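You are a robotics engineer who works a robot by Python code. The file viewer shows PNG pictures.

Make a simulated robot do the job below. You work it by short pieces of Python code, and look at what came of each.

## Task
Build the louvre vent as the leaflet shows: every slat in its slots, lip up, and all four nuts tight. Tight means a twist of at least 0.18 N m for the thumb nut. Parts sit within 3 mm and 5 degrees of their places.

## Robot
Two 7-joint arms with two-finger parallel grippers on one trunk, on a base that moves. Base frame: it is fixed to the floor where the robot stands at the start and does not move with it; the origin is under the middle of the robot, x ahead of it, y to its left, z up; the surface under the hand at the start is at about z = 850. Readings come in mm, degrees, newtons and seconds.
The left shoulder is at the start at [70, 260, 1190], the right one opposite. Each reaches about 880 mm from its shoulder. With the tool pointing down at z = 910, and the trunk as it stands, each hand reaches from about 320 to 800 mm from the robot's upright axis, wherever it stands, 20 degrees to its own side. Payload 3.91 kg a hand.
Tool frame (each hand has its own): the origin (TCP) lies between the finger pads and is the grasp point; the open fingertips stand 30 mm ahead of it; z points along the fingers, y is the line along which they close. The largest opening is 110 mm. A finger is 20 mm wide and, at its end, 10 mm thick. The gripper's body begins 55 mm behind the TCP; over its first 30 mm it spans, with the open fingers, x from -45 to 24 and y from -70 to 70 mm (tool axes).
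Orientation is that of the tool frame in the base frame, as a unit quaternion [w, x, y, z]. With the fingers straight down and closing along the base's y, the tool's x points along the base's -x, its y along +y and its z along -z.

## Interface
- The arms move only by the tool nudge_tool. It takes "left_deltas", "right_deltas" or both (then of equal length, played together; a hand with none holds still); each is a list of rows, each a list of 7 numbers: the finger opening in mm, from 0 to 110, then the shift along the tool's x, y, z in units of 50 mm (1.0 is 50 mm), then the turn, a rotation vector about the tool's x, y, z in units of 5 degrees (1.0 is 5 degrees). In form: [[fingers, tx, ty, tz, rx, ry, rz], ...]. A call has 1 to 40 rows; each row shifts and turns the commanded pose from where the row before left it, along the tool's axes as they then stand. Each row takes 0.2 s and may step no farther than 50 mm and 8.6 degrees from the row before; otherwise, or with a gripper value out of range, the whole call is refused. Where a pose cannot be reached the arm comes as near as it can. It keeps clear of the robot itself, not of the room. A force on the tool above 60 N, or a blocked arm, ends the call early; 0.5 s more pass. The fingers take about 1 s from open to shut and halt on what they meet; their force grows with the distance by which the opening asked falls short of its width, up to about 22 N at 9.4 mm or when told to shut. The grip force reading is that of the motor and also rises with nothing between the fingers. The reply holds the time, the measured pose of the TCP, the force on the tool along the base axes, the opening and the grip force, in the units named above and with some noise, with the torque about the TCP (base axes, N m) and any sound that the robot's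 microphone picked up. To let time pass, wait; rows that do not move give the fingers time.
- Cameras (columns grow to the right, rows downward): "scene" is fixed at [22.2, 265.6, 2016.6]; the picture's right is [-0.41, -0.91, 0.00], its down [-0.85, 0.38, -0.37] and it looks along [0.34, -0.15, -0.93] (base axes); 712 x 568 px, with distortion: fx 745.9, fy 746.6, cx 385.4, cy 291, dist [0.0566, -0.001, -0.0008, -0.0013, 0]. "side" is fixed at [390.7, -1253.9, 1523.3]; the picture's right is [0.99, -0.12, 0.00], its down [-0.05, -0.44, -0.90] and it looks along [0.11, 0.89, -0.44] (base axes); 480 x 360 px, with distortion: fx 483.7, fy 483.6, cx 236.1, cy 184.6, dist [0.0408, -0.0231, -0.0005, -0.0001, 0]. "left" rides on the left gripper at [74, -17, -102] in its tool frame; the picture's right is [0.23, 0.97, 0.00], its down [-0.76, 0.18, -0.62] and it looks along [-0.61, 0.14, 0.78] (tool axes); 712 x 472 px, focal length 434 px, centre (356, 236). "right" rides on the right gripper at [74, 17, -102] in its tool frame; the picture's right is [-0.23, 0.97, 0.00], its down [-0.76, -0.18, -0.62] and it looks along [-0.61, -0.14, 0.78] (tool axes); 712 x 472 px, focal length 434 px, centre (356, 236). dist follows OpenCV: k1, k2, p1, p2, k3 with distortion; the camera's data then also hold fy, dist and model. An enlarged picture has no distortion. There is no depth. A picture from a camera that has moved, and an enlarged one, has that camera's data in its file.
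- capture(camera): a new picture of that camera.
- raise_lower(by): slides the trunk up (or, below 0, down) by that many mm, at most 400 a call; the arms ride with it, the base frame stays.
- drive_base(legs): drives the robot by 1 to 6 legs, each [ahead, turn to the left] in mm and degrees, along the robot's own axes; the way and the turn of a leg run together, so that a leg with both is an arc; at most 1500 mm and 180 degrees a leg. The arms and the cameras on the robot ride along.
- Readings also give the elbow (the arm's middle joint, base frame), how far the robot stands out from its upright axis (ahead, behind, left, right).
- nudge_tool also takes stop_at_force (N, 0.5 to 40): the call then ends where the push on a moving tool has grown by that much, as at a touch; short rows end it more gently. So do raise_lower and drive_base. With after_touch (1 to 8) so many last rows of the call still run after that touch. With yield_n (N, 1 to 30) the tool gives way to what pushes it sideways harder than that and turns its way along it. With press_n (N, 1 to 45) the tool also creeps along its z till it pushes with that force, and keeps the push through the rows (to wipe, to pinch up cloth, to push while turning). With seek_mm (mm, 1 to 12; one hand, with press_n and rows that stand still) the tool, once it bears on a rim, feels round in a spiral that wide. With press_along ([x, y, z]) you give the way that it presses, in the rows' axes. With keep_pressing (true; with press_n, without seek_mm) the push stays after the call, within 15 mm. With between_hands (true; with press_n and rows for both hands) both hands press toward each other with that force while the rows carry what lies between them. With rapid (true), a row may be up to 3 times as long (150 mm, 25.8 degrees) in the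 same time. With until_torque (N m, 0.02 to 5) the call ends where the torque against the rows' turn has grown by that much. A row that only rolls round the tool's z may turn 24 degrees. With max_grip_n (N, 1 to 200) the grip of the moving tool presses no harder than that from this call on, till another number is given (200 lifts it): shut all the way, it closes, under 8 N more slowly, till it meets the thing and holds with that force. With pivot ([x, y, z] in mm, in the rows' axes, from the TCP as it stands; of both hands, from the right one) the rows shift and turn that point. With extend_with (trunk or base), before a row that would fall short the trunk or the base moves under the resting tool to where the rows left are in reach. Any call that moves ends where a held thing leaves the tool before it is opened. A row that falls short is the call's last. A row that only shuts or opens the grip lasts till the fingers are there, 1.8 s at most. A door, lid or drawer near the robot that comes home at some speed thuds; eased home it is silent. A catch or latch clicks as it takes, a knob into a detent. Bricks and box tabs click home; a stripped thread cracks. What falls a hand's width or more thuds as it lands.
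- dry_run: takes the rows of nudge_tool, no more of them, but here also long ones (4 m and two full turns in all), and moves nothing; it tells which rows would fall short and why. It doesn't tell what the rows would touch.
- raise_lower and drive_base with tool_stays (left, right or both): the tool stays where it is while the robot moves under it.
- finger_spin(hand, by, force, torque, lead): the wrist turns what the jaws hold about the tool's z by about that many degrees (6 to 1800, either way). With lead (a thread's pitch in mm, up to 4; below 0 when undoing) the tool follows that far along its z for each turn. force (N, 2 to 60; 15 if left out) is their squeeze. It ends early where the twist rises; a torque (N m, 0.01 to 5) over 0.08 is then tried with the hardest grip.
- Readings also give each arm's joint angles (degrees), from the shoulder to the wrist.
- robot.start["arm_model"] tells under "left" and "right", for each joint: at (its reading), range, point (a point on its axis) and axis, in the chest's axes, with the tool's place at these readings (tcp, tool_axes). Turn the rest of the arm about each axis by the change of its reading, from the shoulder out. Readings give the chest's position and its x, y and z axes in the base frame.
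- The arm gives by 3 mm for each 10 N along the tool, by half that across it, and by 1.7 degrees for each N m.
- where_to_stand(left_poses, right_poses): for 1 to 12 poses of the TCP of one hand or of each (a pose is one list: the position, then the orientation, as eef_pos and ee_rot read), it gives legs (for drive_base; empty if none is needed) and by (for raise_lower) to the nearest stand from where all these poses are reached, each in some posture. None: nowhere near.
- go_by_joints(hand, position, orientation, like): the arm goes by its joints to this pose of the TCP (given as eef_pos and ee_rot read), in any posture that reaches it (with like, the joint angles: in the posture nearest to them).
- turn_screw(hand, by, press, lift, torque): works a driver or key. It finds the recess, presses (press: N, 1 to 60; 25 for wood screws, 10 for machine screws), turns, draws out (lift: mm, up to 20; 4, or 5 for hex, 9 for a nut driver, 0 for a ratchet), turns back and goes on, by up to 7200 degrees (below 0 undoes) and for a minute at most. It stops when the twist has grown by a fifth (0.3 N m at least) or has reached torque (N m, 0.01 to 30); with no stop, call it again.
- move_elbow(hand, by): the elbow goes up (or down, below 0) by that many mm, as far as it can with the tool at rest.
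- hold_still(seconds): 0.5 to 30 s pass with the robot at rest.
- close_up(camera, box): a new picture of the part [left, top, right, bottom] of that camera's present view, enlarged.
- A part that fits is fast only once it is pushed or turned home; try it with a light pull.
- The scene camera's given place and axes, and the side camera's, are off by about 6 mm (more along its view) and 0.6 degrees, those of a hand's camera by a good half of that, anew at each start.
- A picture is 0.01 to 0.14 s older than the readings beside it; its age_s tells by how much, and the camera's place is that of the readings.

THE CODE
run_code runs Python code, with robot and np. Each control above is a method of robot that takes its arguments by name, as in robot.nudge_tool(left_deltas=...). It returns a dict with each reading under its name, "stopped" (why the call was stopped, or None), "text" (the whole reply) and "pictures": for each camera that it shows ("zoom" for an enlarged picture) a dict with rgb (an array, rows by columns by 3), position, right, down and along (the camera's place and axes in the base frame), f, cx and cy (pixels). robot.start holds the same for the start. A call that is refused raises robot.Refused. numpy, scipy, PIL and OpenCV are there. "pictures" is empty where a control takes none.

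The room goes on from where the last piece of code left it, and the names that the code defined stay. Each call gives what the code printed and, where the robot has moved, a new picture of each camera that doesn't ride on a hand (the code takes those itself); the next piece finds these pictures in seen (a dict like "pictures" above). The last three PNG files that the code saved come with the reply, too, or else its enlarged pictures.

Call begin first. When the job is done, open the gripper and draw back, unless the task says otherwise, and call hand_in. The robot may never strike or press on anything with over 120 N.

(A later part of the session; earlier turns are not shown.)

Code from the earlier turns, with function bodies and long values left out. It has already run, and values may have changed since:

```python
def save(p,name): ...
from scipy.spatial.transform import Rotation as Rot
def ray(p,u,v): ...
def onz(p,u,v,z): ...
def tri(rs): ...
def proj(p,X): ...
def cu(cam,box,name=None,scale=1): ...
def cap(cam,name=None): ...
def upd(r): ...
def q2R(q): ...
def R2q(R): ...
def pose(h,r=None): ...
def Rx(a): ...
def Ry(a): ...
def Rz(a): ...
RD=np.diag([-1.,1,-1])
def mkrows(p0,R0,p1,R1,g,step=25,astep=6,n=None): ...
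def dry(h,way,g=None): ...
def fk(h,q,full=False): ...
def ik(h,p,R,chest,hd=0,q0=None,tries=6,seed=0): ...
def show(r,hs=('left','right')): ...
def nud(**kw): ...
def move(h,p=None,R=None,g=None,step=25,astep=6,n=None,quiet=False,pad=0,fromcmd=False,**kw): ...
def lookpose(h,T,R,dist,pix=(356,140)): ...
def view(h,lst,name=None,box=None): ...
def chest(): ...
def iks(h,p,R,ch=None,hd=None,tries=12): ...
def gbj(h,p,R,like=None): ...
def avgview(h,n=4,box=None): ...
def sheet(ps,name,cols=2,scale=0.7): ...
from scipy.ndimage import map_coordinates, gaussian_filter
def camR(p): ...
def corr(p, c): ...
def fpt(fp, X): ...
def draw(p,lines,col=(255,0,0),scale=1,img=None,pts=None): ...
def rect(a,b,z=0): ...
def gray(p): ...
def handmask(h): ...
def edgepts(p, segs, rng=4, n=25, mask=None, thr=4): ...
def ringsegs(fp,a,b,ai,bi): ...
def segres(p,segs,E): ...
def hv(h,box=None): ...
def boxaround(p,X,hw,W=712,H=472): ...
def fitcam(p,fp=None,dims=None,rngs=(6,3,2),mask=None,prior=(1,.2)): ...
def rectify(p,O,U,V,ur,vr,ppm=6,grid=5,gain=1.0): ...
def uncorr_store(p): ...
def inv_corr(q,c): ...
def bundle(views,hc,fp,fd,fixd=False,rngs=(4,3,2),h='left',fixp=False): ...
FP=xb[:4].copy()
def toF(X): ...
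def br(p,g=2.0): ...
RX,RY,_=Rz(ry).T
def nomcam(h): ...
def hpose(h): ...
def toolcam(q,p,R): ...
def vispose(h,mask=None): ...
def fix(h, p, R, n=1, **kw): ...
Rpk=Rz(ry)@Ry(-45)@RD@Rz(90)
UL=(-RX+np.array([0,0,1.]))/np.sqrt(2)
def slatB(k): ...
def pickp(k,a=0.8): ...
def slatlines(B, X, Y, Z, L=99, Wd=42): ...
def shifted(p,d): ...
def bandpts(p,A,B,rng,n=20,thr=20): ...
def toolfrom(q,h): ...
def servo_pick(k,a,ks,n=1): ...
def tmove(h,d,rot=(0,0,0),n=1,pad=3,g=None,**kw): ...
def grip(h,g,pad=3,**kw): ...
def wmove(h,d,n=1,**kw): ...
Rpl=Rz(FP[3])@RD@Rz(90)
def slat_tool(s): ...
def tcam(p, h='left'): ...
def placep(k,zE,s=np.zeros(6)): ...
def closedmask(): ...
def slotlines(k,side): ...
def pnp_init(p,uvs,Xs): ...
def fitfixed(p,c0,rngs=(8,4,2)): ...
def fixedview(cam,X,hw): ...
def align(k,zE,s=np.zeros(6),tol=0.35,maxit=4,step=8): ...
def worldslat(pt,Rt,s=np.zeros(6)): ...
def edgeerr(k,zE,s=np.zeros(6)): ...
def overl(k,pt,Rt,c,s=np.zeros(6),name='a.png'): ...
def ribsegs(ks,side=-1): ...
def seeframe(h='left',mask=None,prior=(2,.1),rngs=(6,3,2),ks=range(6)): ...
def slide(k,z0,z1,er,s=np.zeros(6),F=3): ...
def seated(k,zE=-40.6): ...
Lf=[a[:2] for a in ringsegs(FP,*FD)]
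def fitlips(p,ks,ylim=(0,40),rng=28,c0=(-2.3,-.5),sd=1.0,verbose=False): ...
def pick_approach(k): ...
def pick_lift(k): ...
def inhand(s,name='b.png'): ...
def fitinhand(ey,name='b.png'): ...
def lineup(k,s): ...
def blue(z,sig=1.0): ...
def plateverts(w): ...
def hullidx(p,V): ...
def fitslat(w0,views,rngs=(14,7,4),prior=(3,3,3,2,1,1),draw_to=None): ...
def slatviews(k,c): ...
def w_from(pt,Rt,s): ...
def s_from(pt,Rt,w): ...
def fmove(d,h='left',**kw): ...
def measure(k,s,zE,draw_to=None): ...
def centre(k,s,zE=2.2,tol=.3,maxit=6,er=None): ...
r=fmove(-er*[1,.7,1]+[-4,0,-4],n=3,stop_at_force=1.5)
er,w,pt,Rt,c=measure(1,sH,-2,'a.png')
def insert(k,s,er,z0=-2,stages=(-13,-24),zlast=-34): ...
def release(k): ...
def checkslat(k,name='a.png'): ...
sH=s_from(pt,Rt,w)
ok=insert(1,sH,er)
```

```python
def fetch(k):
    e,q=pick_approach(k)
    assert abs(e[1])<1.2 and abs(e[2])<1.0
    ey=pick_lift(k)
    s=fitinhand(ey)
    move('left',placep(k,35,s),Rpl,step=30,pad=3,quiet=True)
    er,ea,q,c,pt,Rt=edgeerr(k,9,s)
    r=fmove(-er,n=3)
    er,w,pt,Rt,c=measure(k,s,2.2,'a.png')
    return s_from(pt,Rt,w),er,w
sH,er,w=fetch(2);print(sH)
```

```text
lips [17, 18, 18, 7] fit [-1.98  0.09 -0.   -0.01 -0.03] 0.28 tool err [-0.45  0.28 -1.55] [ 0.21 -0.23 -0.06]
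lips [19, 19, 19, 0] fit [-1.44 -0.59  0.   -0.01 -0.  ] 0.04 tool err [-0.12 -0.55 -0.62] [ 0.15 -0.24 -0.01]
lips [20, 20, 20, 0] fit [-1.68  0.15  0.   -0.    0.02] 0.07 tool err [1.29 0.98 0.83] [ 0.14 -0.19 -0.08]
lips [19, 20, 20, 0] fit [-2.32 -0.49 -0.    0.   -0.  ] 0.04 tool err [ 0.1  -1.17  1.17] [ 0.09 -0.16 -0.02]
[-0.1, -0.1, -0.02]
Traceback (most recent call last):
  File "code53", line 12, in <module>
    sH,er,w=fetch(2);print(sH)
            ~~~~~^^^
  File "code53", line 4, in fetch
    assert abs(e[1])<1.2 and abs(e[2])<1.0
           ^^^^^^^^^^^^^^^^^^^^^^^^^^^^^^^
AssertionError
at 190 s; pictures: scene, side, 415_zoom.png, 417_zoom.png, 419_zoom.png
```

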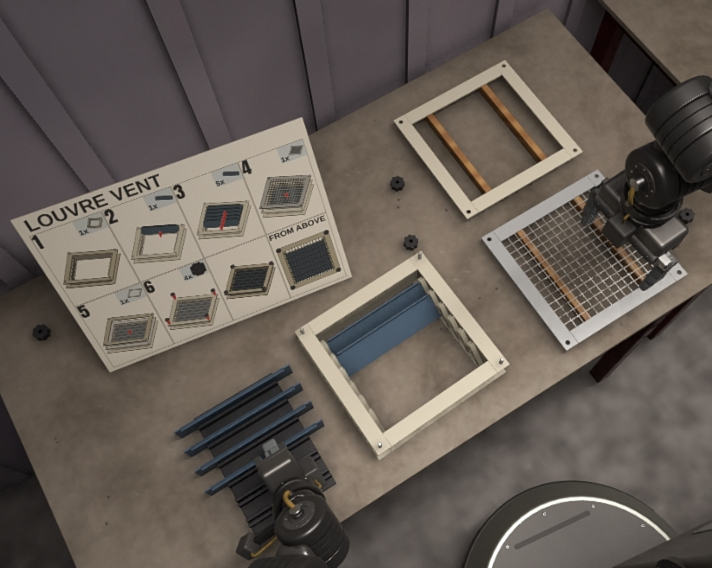

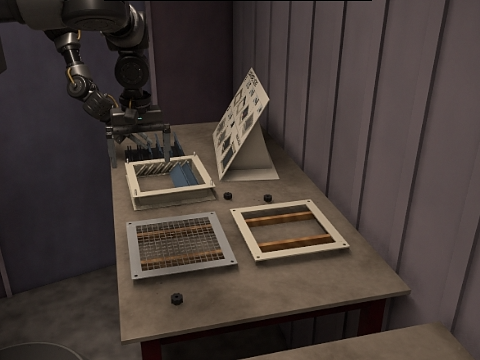

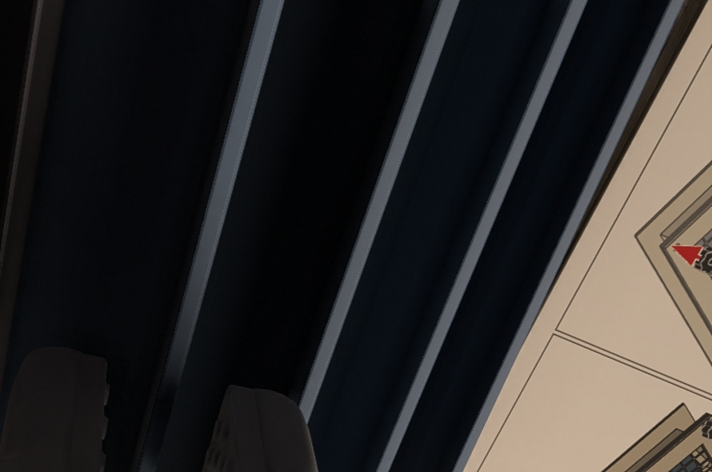

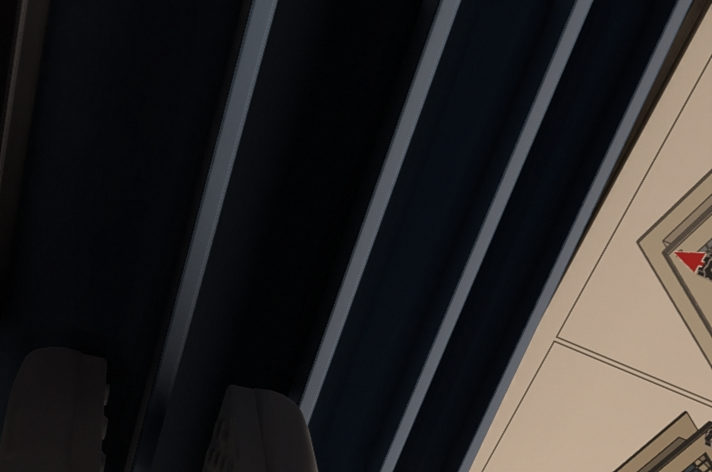

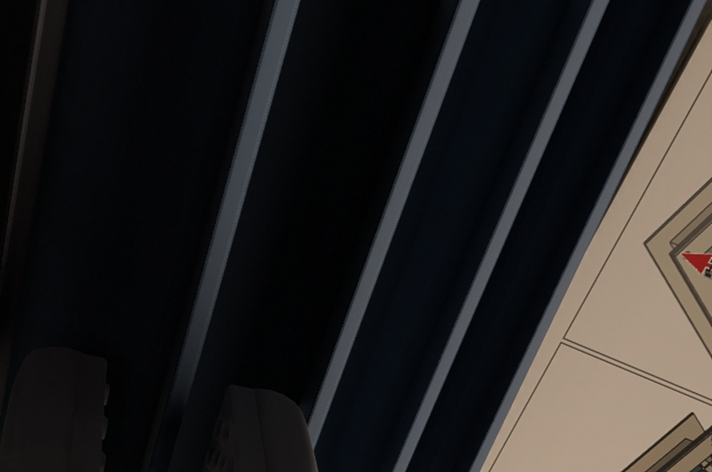

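```python
def pick_fine(k):
    ks=list(range(k,6))[:5]
    for i in range(8):
        e,q=servo_pick(k,1.5,ks)
        if abs(e[1])<.6 and abs(e[2])<.55: return e,q
        tmove('left',[0,-e[1]*.75,-e[2]*.75])
    raise Exception('no convergence')
def fetch(k,approach=True):
    if approach: pick_approach(k)
    e,q=pick_fine(k)
    ey=pick_lift(k)
    s=fitinhand(ey)
    move('left',placep(k,35,s),Rpl,step=30,pad=3,quiet=True)
    er,ea,q,c,pt,Rt=edgeerr(k,9,s)
    r=fmove(-er,n=3)
    er,w,pt,Rt,c=measure(k,s,2.2,'a.png')
    return s_from(pt,Rt,w),er,w
sH,er,w=fetch(2,False);print(sH)
```

```text
lips [19, 20, 20, 0] fit [-2.31 -0.49 -0.    0.   -0.  ] 0.04 tool err [ 0.1  -1.16  1.17] [ 0.09 -0.16 -0.02]
lips [20, 20, 20, 0] fit [-1.77 -0.2  -0.    0.01 -0.01] 0.06 tool err [ 0.86  0.18 -0.08] [ 0.1  -0.12 -0.02]
grip left 6.4 0.1 [0.15, -0.11, -0.04] [-0.01, -0.03, 0.01] None {}
grip left 1.9 22.3 [0.11, 0.06, 0.34] [0.02, -0.01, -0.03] None {}
[0.12, 0.06, -0.49] 1.5
in hand [ 0.96 -0.08 -0.03  0.53  0.13 -0.03] [array([19, 20,  0]), array([ 0,  0, 19])] 0.19
edge err [26.46  1.18 25.75] ang [-0.28 -0.22  0.42] fit [ 1.3  -0.72 -0.09] 0.07 (66, 40)
slat [42.58 -0.64  8.66 -0.22 -1.07  0.53] [[12, 5], [1, 0, 40], [40, 29, 34]] 0.27
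   err [ 7.58 -0.64  6.46] hand-only [7.6  0.92 8.71] [-0.07  0.07  0.66]
[-0.58 -0.72  1.63 -0.61 -0.03  0.1 ]
at 202 s; pictures: scene, side, b.png, a.png
```

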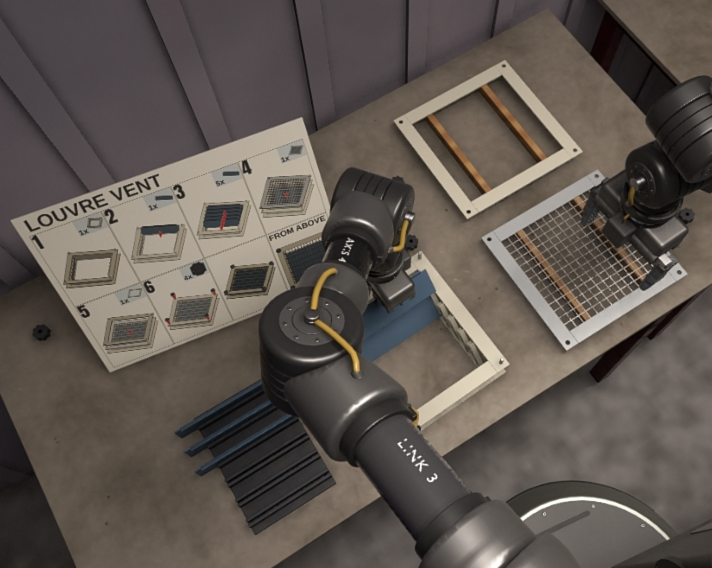

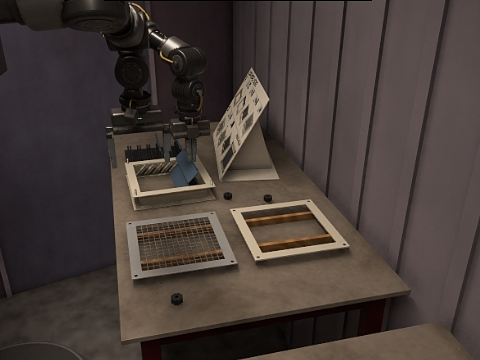

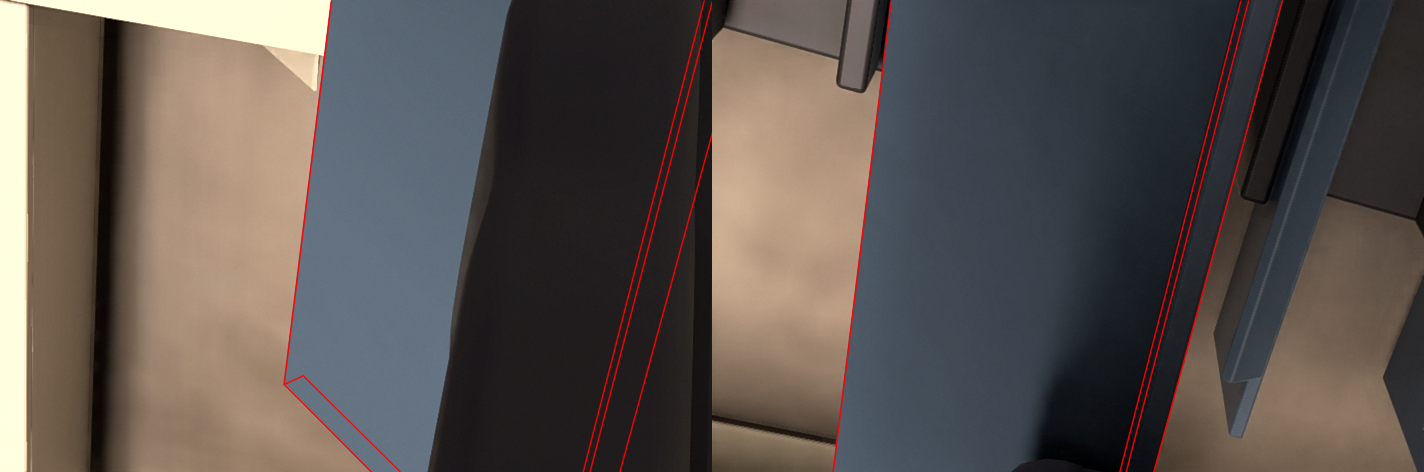

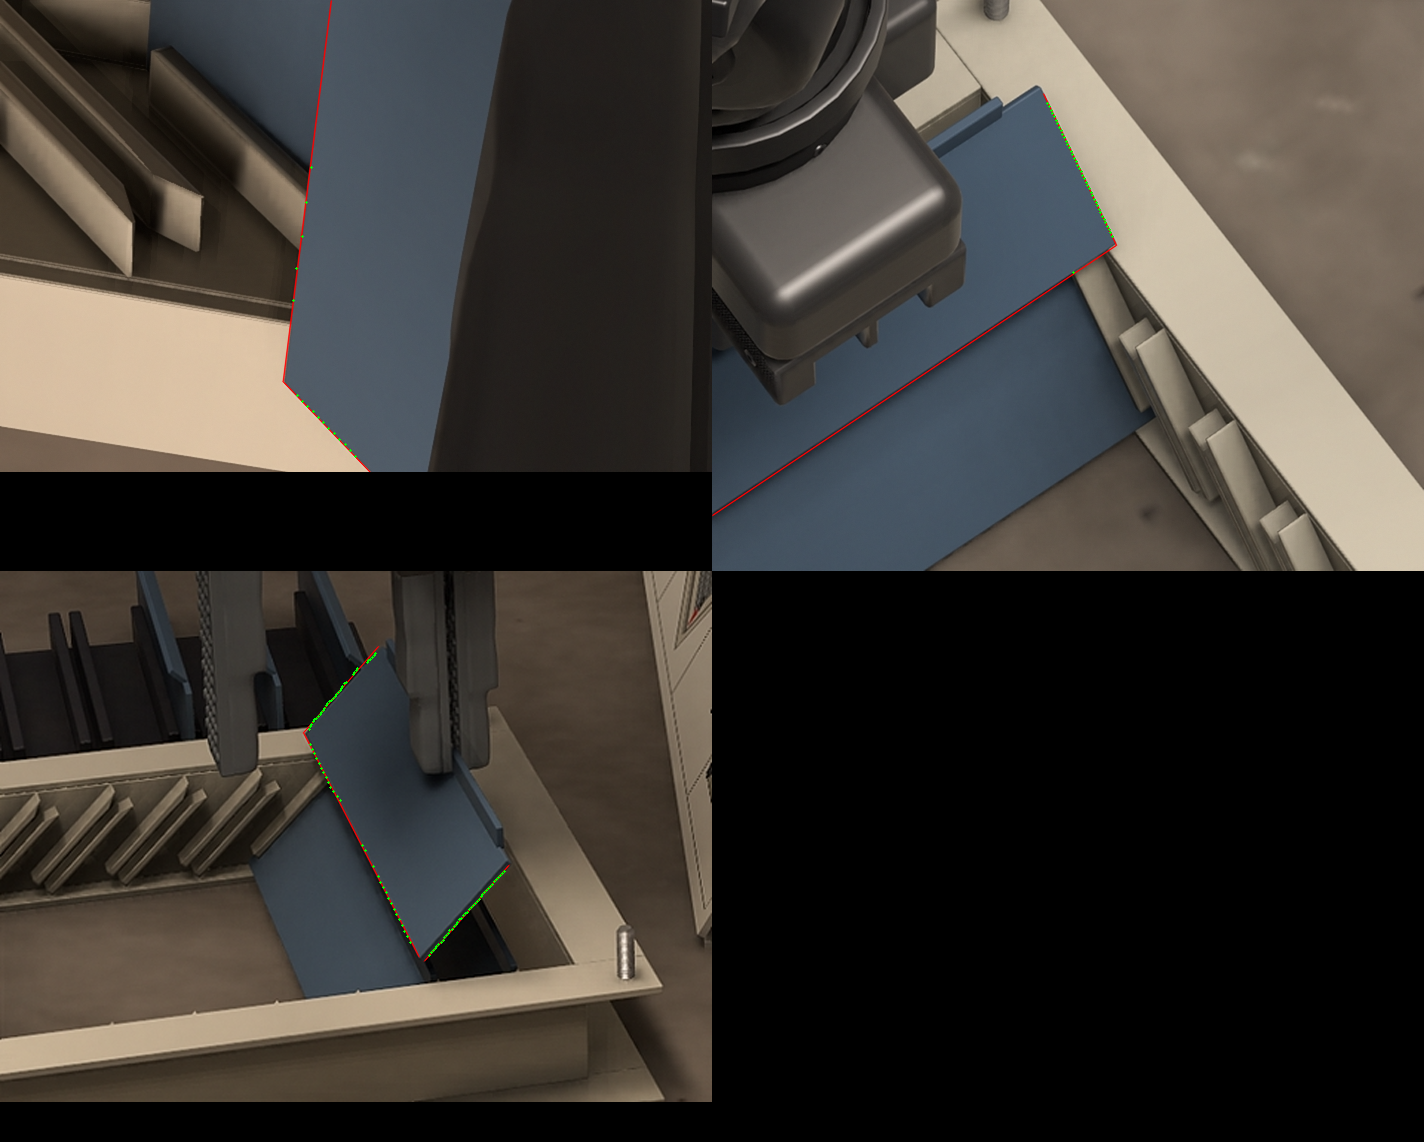

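```python
def put(k,s,er):
    er,w,pt,Rt,c=centre(k,s,er=er)
    assert abs(er[1])<.45
    r=fmove(-er*[1,.7,1]+[-4,0,-4],n=3,stop_at_force=1.5);print(r.get('left_mean force'),r['left_moment'])
    er,w2,pt,Rt,c=measure(k,s,-2,'b.png')
    if r['stopped'] or abs(w2[3]-w[3])>.6 or abs(er[1])>1.1: print('check!'); return False,s
    s=s_from(pt,Rt,w2)
    ok=insert(k,s,er+[.3,0,-.3],stages=(-13,-23),zlast=-32)
    return ok,s
ok,sH=put(2,sH,er);print(ok)
if ok: release(2)
checkslat(2)
```

```text
slat [34.77 -0.61  2.2  -0.27 -1.16  0.52] [[12, 5], [1, 0, 40], [39, 15, 38]] 0.19
   err [-0.23 -0.61 -0.  ] hand-only [-0.16 -0.82 -0.11] [-0.25 -1.04  0.48]
slat [35.06 -0.53  1.64 -0.24 -1.05  0.52] [[12, 5], [1, 0, 40], [36, 15, 40]] 0.18
   err [ 0.06 -0.53 -0.56] hand-only [ 0.11 -0.63 -0.58] [-0.24 -1.05  0.48]
slat [34.39 -0.01  1.22 -0.22 -1.    0.52] [[12, 5], [1, 0, 40], [35, 15, 40]] 0.14
   err [-0.61 -0.01 -0.98] hand-only [-0.55 -0.14 -0.94] [-0.17 -1.05  0.49]
slat [35.46  0.82  2.28 -0.23 -1.09  0.53] [[12, 4], [0, 0, 40], [39, 15, 39]] 0.21
   err [0.46 0.82 0.08] hand-only [0.57 0.7  0.04] [-0.24 -1.04  0.46]
slat [35.19  0.02  1.77 -0.3  -1.14  0.52] [[12, 4], [1, 0, 40], [38, 15, 40]] 0.16
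   err [ 0.19  0.02 -0.43] hand-only [ 0.24 -0.2  -0.44] [-0.22 -1.08  0.48]
[-0.06, 0.94, -0.37] [0.06, 0.0, -0.02]
slat [29.75 -0.67 -1.72 -0.29 -1.72  0.49] [[12, 5], [1, 0, 40], [38, 17, 40]] 0.25
   err [-1.05 -0.67  0.28] hand-only [-1.05 -0.95  0.41] [-0.15 -1.05  0.44]
  F [0.14, -0.04, -0.7] [-0.01, 0.0, 0.02] 1.5
edge err [ 0.95 -0.54  0.14] ang [-0.14 -0.43  0.54] fit [ 0.3  -0.12  0.32] 0.11 (70, 24)
  F [-0.14, -0.06, -0.04] [-0.09, -0.01, 0.0] 1.5
edge err [ 1.12 -0.37 -0.43] ang [-0.23 -0.35  0.47] fit [-0.13  0.52 -0.74] 0.12 (51, 20)
  F [0.93, 0.36, -1.74] [-0.08, -0.01, -0.06] [ 31.92 -13.99  31.47] [ 31.2  -13.73  31.27]
True
grip left 5.6 0.7 [0.22, 0.1, -0.66] [-0.01, 0.04, 0.01] None {}
grip left 9.4 0.2 [-0.69, -0.09, -0.24] [0.01, 0.01, 0.0] None {}
grip left 14.5 0.1 [-0.32, 0.25, -0.06] [0.05, 0.04, -0.01] None {}
grip left 17.3 0.0 [0.09, 0.4, -0.06] [-0.04, -0.01, -0.01] None {}
at 219 s; pictures: scene, side, b.png, a.png
```

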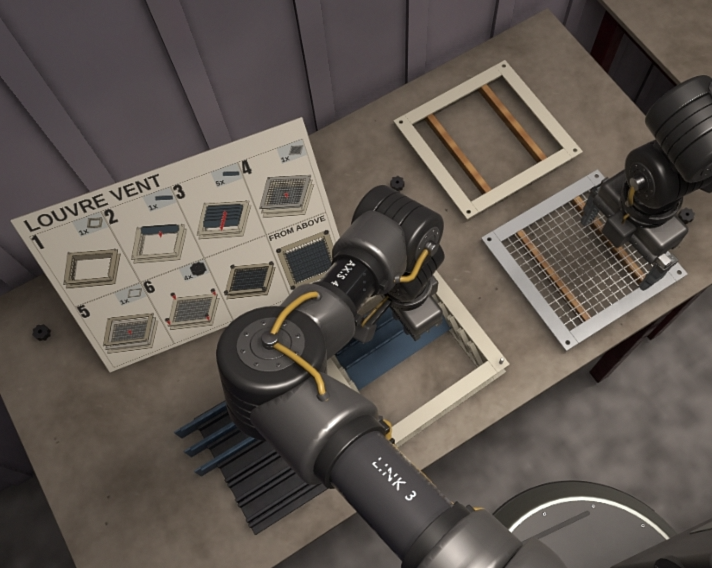

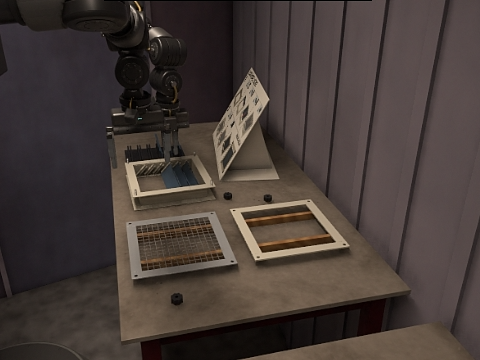

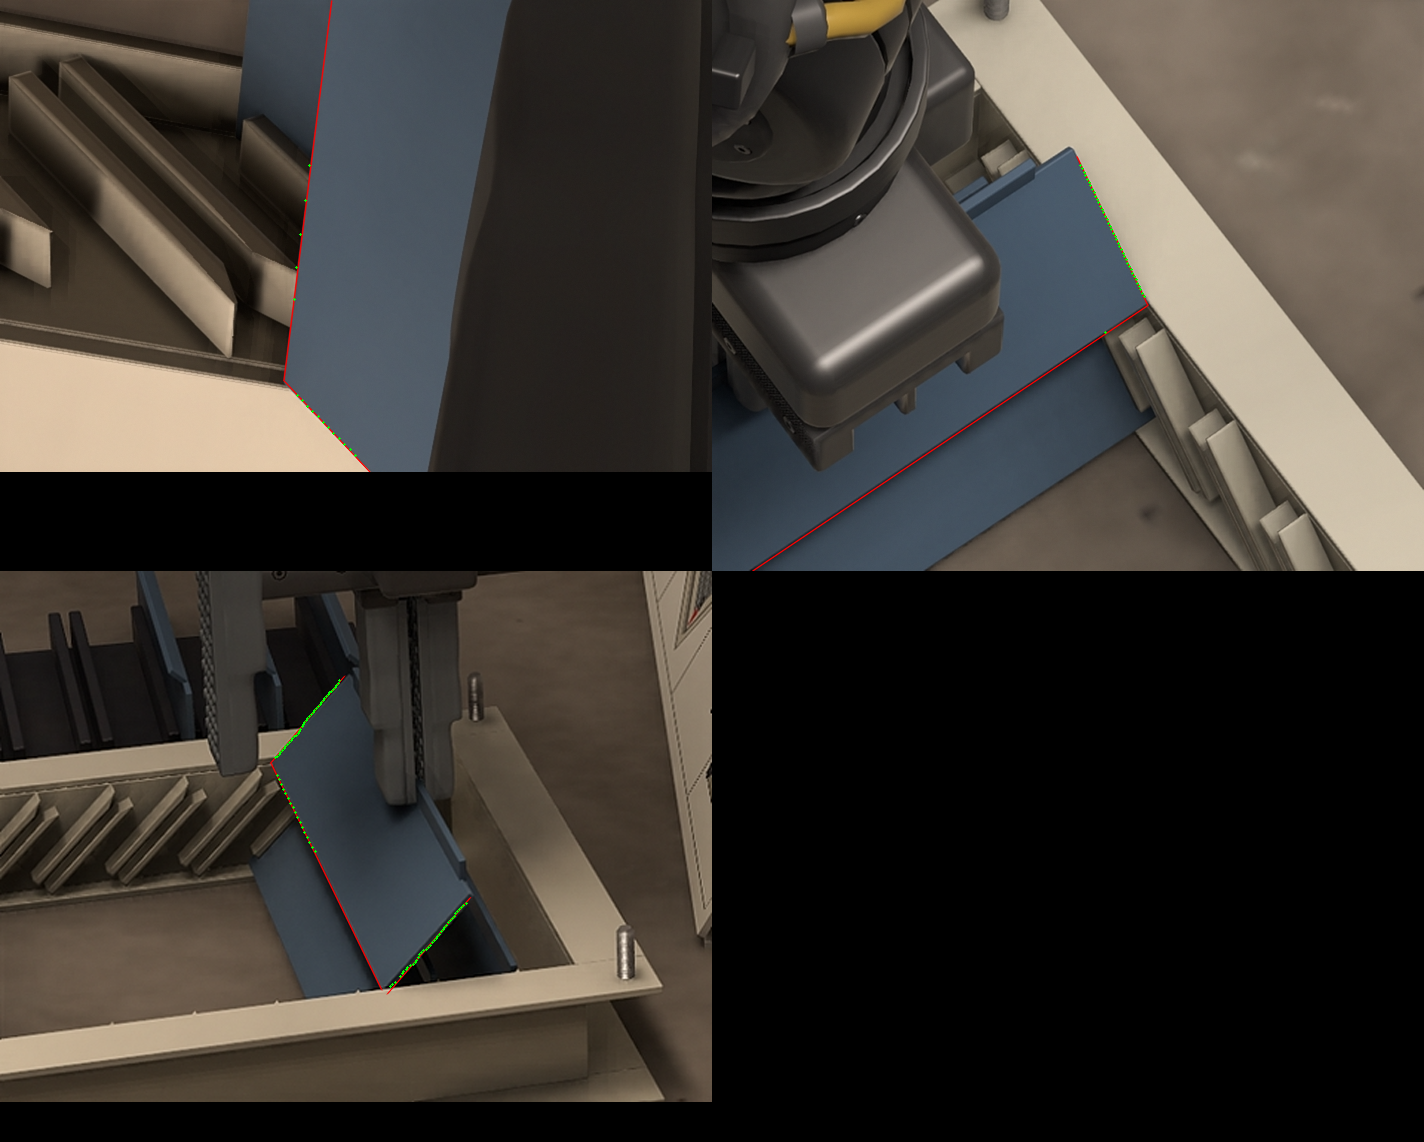

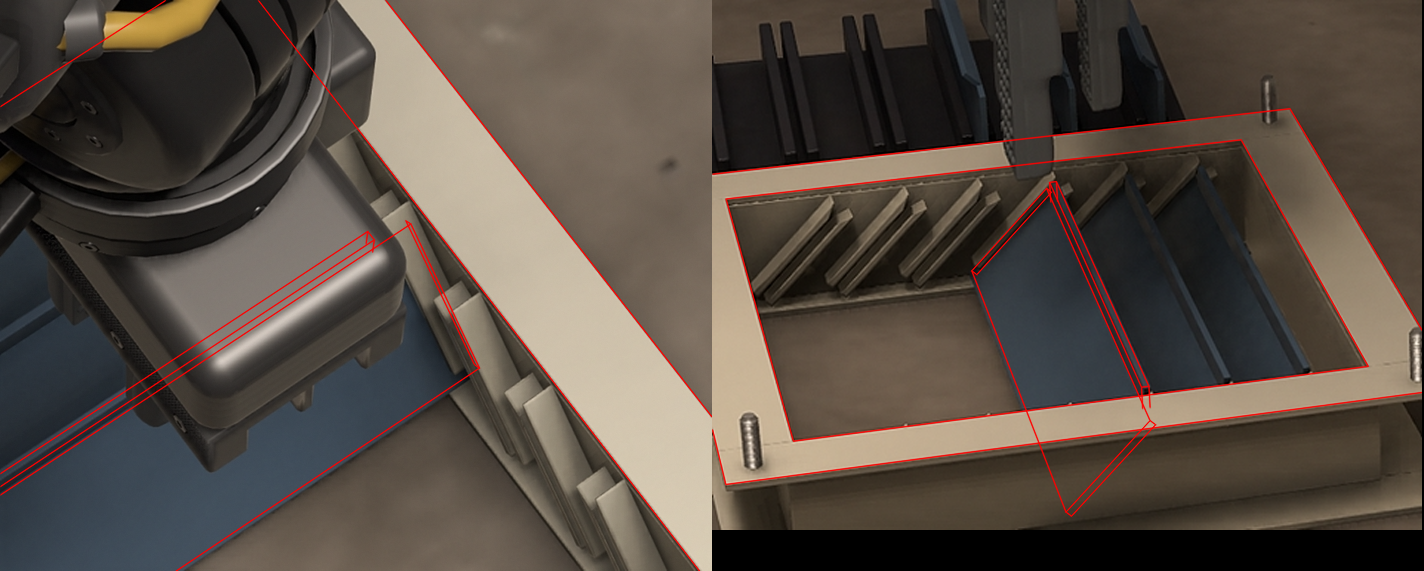

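```python
move('right',[260,-300,1200],Rz(100)@RD,step=40,quiet=True)
def measure(k,s,zE,draw_to=None):
    q,c,pt,Rt,e,n=seeframe()
    w0=w_from(pt,Rt,s)
    w=fitslat(w0,slatviews(k,c)[:3],draw_to=draw_to,prior=(2,2,2,1,.7,.4))
    er=w[:3]-[86.8-27*k+zE,0.15,zE]
    print('   err',er,'hand-only',w0[:3]-[86.8-27*k+zE,0,zE],w0[3:])
    return er,w,pt,Rt,c
def fetch(k,approach=True):
    if approach: pick_approach(k)
    e,q=pick_fine(k)
    ey=pick_lift(k)
    s=fitinhand(ey)+[-1.5,-.64,1.66,-1.1,0,0]
    move('left',placep(k,35,s),Rpl,step=30,pad=3,quiet=True)
    er,ea,q,c,pt,Rt=edgeerr(k,9,s)
    r=fmove(-er,n=3)
    er,w,pt,Rt,c=measure(k,s,2.2,'a.png')
    return s_from(pt,Rt,w),er,w
sH,er,w=fetch(3);print(sH)
```

```text
lips [18, 19, 19] fit [ 0.44 -0.25  0.03 -0.07  0.01] 1.04 tool err [ 0.52 -0.32  2.56] [ 0.39  0.04 -0.1 ]
lips [18, 19, 2] fit [-2.22 -1.24  0.01 -0.03 -0.  ] 0.13 tool err [ 0.11 -0.79 -1.28] [ 0.46 -0.04 -0.11]
lips [18, 19, 9] fit [-1.43 -0.33  0.02 -0.06 -0.01] 1.1 tool err [-1.06  1.42  0.53] [ 0.5  -0.02 -0.07]
lips [18, 20, 15] fit [ 1.1  -1.15  0.03 -0.26 -0.06] 2.74 tool err [ 1.08 -0.42  1.68] [ 0.58 -0.1  -0.02]
[0.26, 0.03, -0.43]
lips [18, 20, 15] fit [ 1.12 -1.14  0.03 -0.27 -0.06] 2.75 tool err [ 1.07 -0.42  1.68] [ 0.59 -0.1  -0.01]
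lips [18, 20, 11] fit [-1.68 -0.45  0.03 -0.09 -0.01] 1.5 tool err [ 2.36 -0.19 -1.03] [ 0.52  0.1  -0.09]
lips [19, 20, 14] fit [ 0.39 -0.84  0.03 -0.29 -0.04] 2.35 tool err [ 0.07 -0.47  1.31] [ 0.55 -0.01  0.04]
lips [18, 20, 8] fit [-1.11 -0.85  0.03 -0.13  0.01] 0.79 tool err [ 0.06 -0.45 -1.27] [ 0.5  -0.02 -0.15]
lips [18, 20, 14] fit [-0.17 -0.59  0.03 -0.23 -0.03] 2.72 tool err [0.4  0.25 0.95] [ 0.65  0.   -0.04]
lips [18, 19, 6] fit [-1.66 -0.63  0.02 -0.04 -0.  ] 0.51 tool err [-0.77  0.39 -1.03] [ 0.4   0.07 -0.08]
lips [19, 19, 6] fit [-1.67 -0.63  0.02 -0.05  0.  ] 0.52 tool err [-0.86  0.29 -1.12] [ 0.4   0.06 -0.07]
lips [17, 19, 4] fit [-3.   -0.88  0.01 -0.04  0.02] 0.45 tool err [-1.34 -0.49 -0.31] [ 0.41 -0.01 -0.15]
grip left 6.7 0.1 [0.12, -0.15, 0.12] [0.04, 0.01, -0.02] None {}
grip left 1.6 21.9 [0.05, -0.02, -0.1] [0.05, 0.02, 0.01] None {}
[0.02, 0.03, -0.49] 1.6
in hand [ 1.56 -0.08 -0.02  0.57  0.04 -0.04] [array([19, 20,  0]), array([ 0,  0, 19])] 0.21
edge err [24.42  4.11 23.16] ang [ 0.01 -0.11  0.32] fit [ 0.15 -0.04 -1.22] 0.11 (87, 32)
slat [16.06 -1.67  9.73 -0.14 -0.44  0.27] [[12, 5], [1, 0, 40], [40, 16, 31]] 0.15
   err [ 8.06 -1.82  7.53] hand-only [ 8.12 -1.96  7.23] [ 0.1  -0.59  0.28]
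[ 0.47 -0.71  1.42 -0.38 -0.2  -0.03]
at 247 s; pictures: scene, side, b.png, a.png
```

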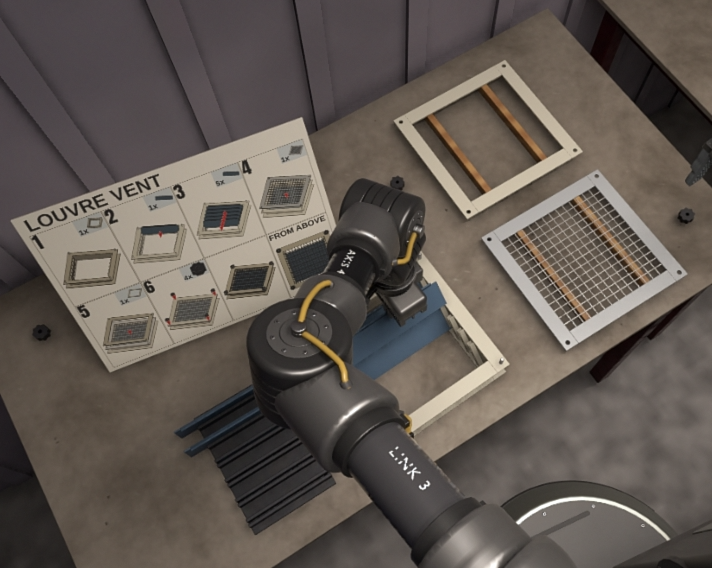

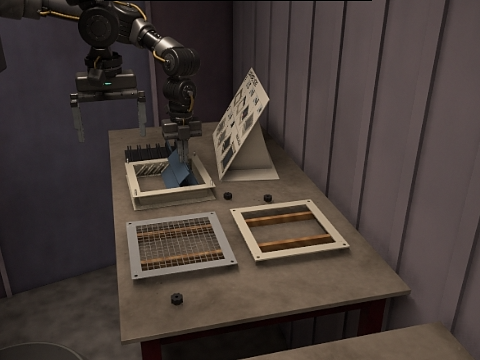

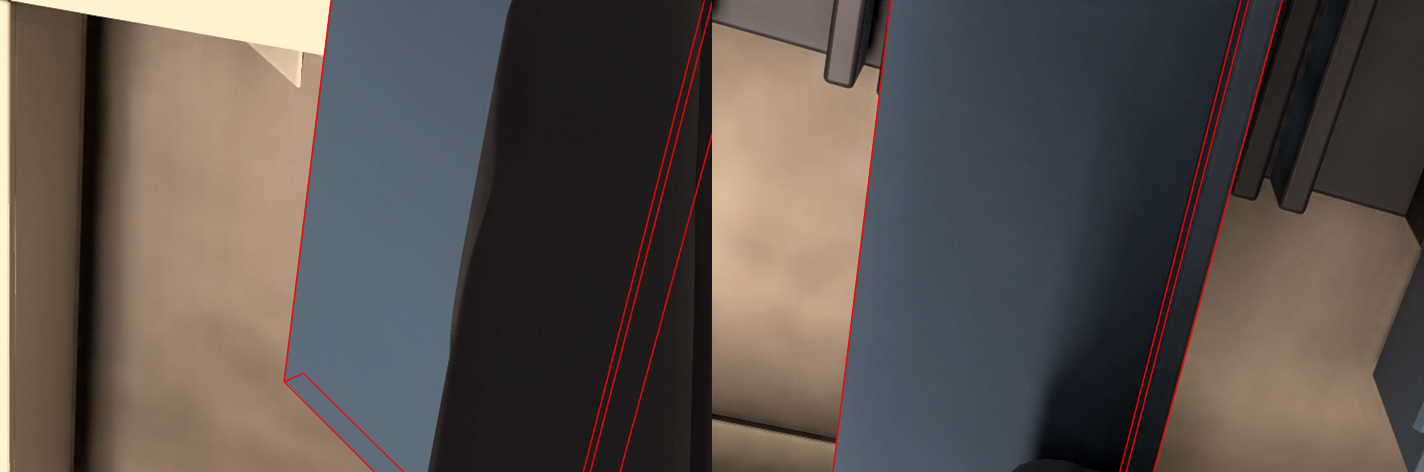

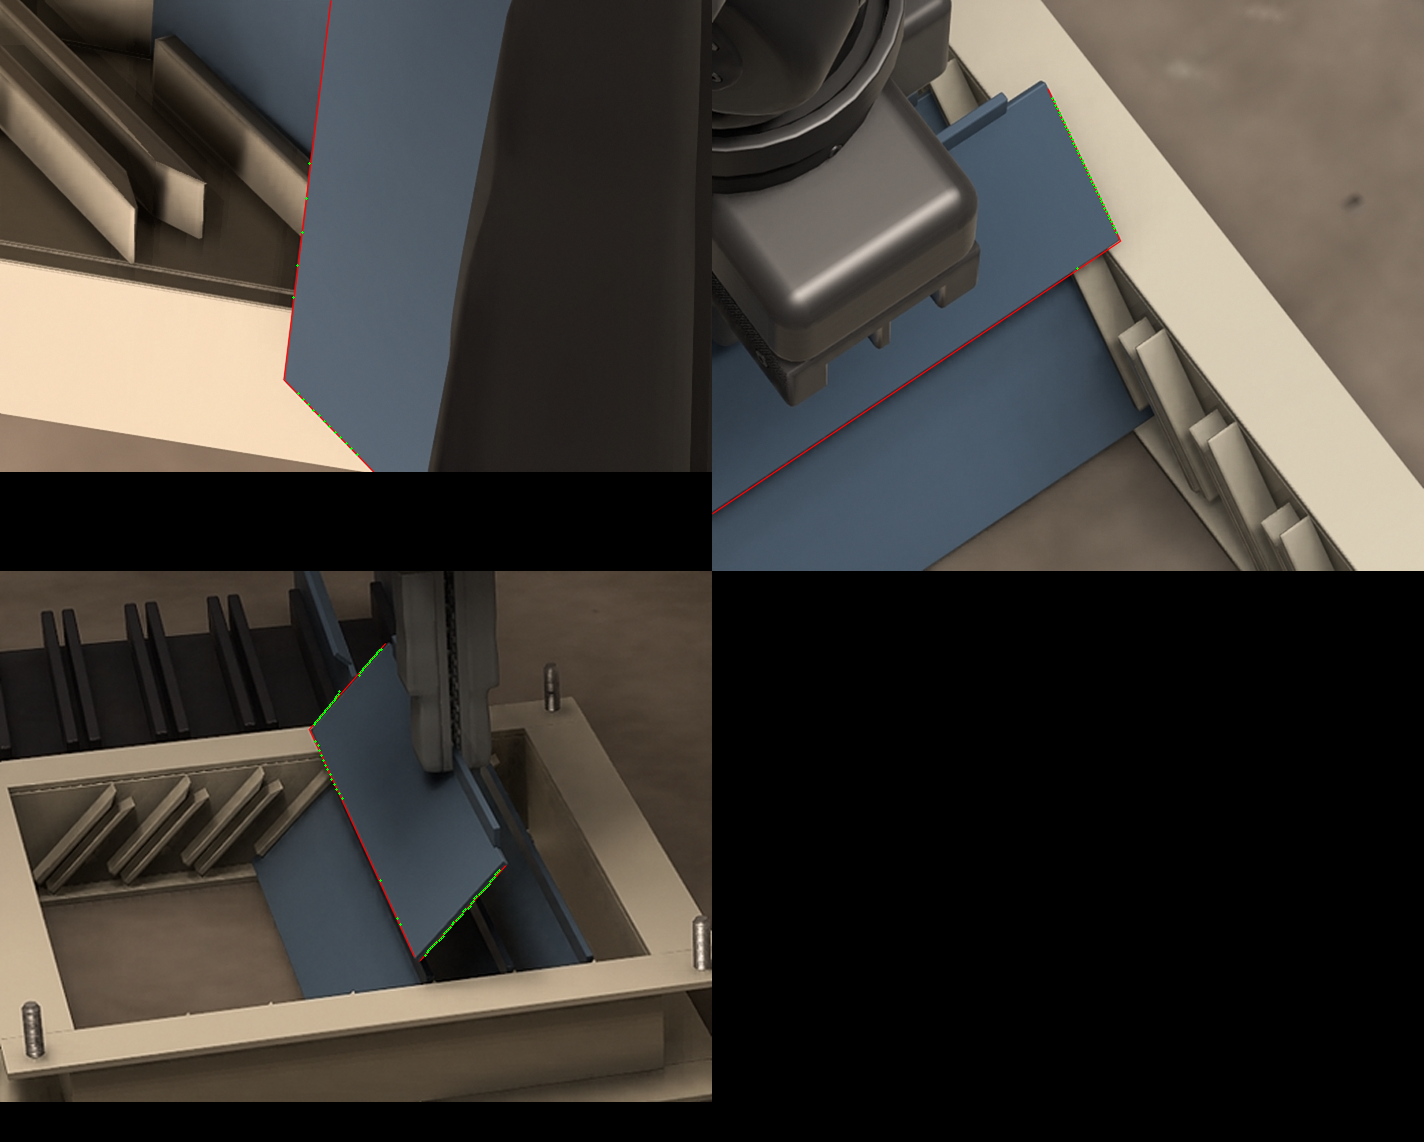

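```python
ok,sH=put(3,sH,er);print(ok)
if ok: release(3)
checkslat(3)
```

```text
slat [ 8.61  0.16  3.48 -0.09 -0.25  0.23] [[13, 5], [1, 0, 40], [37, 14, 34]] 0.12
   err [0.61 0.01 1.28] hand-only [0.71 0.07 1.15] [-0.18 -0.48  0.22]
slat [ 7.82 -0.07  2.66 -0.08 -0.16  0.23] [[13, 5], [1, 0, 40], [40, 15, 34]] 0.1
   err [-0.18 -0.22  0.46] hand-only [-0.1  -0.17  0.29] [-0.17 -0.49  0.24]
[0.17, -0.17, -0.8] [0.01, 0.01, 0.0]
slat [ 3.81  1.03 -3.01 -0.22 -0.86  0.26] [[13, 4], [0, 0, 40], [38, 12, 40]] 0.45
   err [ 0.01  0.88 -1.01] hand-only [ 0.1   0.92 -0.89] [-0.16 -0.46  0.22]
  F [0.11, -0.41, -0.94] [0.02, -0.04, 0.01] 1.6
edge err [ 0.06  0.2  -0.9 ] ang [ 0.   -0.04  0.16] fit [ 0.17 -0.35  0.27] 0.09 (100, 16)
  F [-0.05, 0.22, -0.88] [-0.01, 0.01, 0.01] 1.6
edge err [-0.58 -1.1  -0.66] ang [-0.03  0.02  0.19] fit [-0.73 -0.46  0.31] 0.08 (79, 17)
  F [-0.03, -0.52, -0.45] [0.02, 0.01, 0.01] [  4.22 -13.95  32.27] [  4.39 -14.46  30.93]
True
grip left 5.5 0.1 [0.12, -0.2, -0.23] [-0.01, 0.0, 0.0] None {}
grip left 10.5 0.0 [-0.16, 0.04, -0.01] [-0.02, 0.01, 0.01] None {}
grip left 14.6 0.0 [-0.16, 0.06, -0.17] [-0.03, 0.01, -0.01] None {}
grip left 17.3 0.0 [-0.09, -0.12, 0.08] [-0.01, 0.0, 0.0] None {}
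at 261 s; pictures: scene, side, b.png, a.png
```

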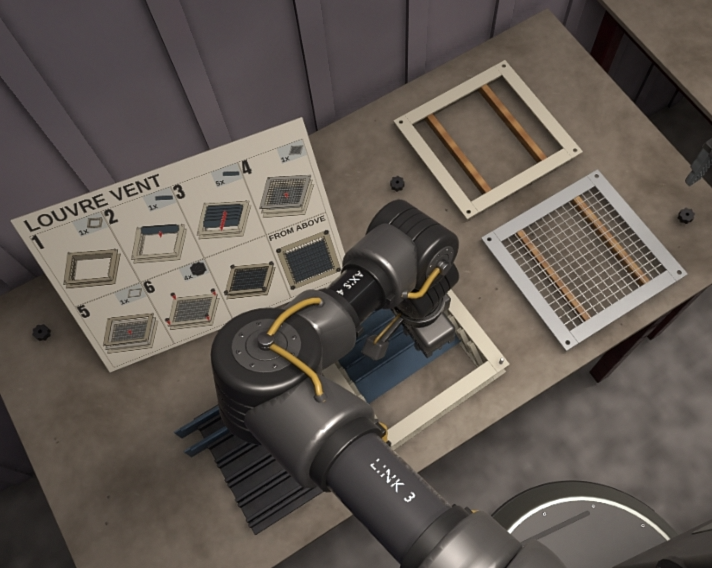

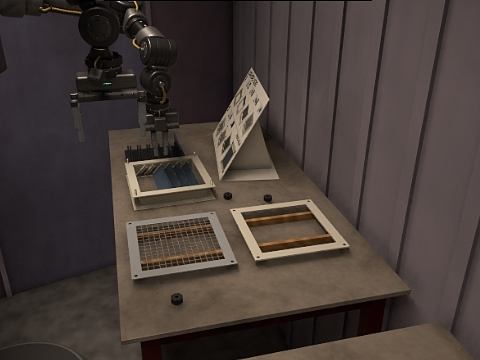

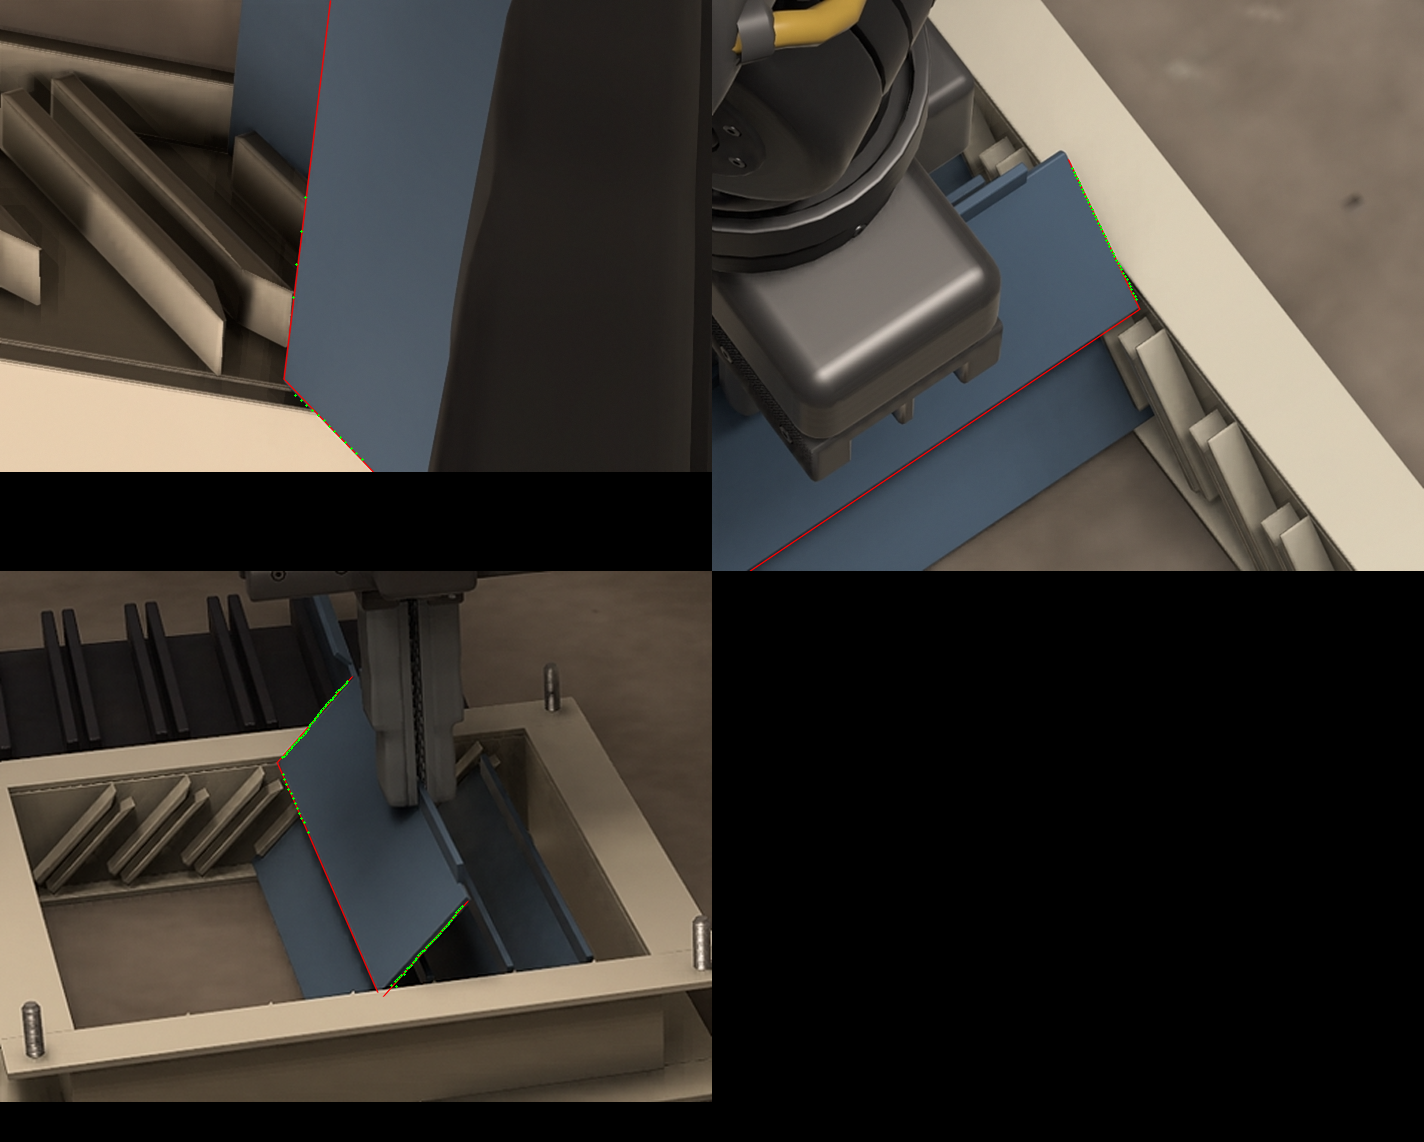

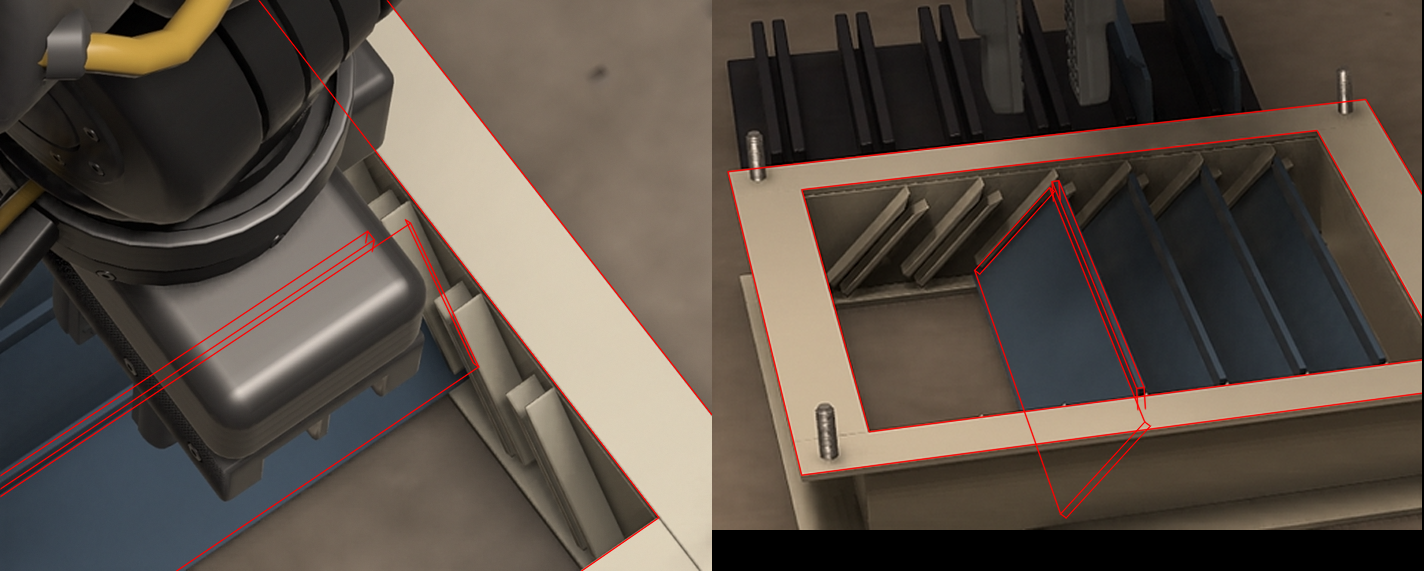

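```python
def bandpts(p,A,B,rng,n=20,thr=15):
    im=p['rgb'].astype(float);g=np.clip(2*im[...,2]-1.5*im[...,0],0,None);g=gaussian_filter(g,1.1);H,W=g.shape
    uv=proj(p,A+(B-A)*np.linspace(0,1,n)[:,None]);d=uv[-1]-uv[0];d/=np.linalg.norm(d);nr=np.array([-d[1],d[0]])
    s=np.arange(-rng,rng+.01,.25);out=[]
    for c in uv:
        if not(rng+3<c[0]<W-rng-3 and 8<c[1]<H-8): continue
        pr=np.mean([map_coordinates(g,[c[1]+s*nr[1]+o*d[1]-.5,c[0]+s*nr[0]+o*d[0]-.5],order=1) for o in (-3,0,3)],0)
        i=np.argmax(pr)
        if i<8 or i>len(s)-9: continue
        la=np.percentile(pr[:i],20);lb=np.percentile(pr[i:],20)
        if pr[i]-max(la,lb)<thr: continue
        ta=(pr[i]+la)/2;tb=(pr[i]+lb)/2;a=i;b=i
        while a>0 and pr[a]>ta:a-=1
        while b<len(s)-1 and pr[b]>tb:b+=1
        if a==0 or b==len(s)-1: continue
        sa=s[a]+.25*(ta-pr[a])/(pr[a+1]-pr[a]);sb=s[b]-.25*(tb-pr[b])/(pr[b-1]-pr[b])
        out.append((*(c+nr*(sa+sb)/2),sb-sa))
    return np.array(out).reshape(-1,3)
def servo_pick(k,a,ks,n=1):
    z=hv('left',[300,5,570,185])
    pa,Rh,pb=hpose('left'); z=shifted(z,(pa-pb)/2)
    c,q=fitlips(z,ks,ylim=(0,40),rng=28,c0=(-1.9,-.4),sd=.5)
    pt,Rt=toolfrom(q,'left');e=(pt-pickp(k,a))@Rpk-[0,0.3,0];print('tool err',e,np.degrees(Rot.from_matrix(Rpk.T@Rt).as_rotvec()))
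    return e,q
pick_approach(4)
e,q=pick_fine(4)
sheet([draw(dict(q,rgb=br(q)),[[slatB(k)+UL*8-RY*88,slatB(k)+UL*8+RY*88] for k in range(4,6)])],'a.png',1,1)
```

```text
lips [15, 18] fit [-1.55  0.08 -0.01  0.02  0.01] 0.06 tool err [-0.69  0.6   0.32] [ 0.25 -0.09  0.35]
lips [14, 19] fit [-1.61  0.51 -0.01  0.02  0.02] 0.1 tool err [-0.32  0.25  1.04] [0.34 0.01 0.25]
lips [14, 19] fit [-1.96 -0.47 -0.    0.   -0.01] 0.07 tool err [-0.47 -0.16  0.16] [ 0.22 -0.03  0.4 ]
[0.17, 0.04, -0.06]
lips [14, 19] fit [-1.96 -0.47 -0.    0.   -0.01] 0.06 tool err [-0.47 -0.16  0.17] [ 0.22 -0.03  0.4 ]
at 269 s; pictures: scene, side, a.png
```

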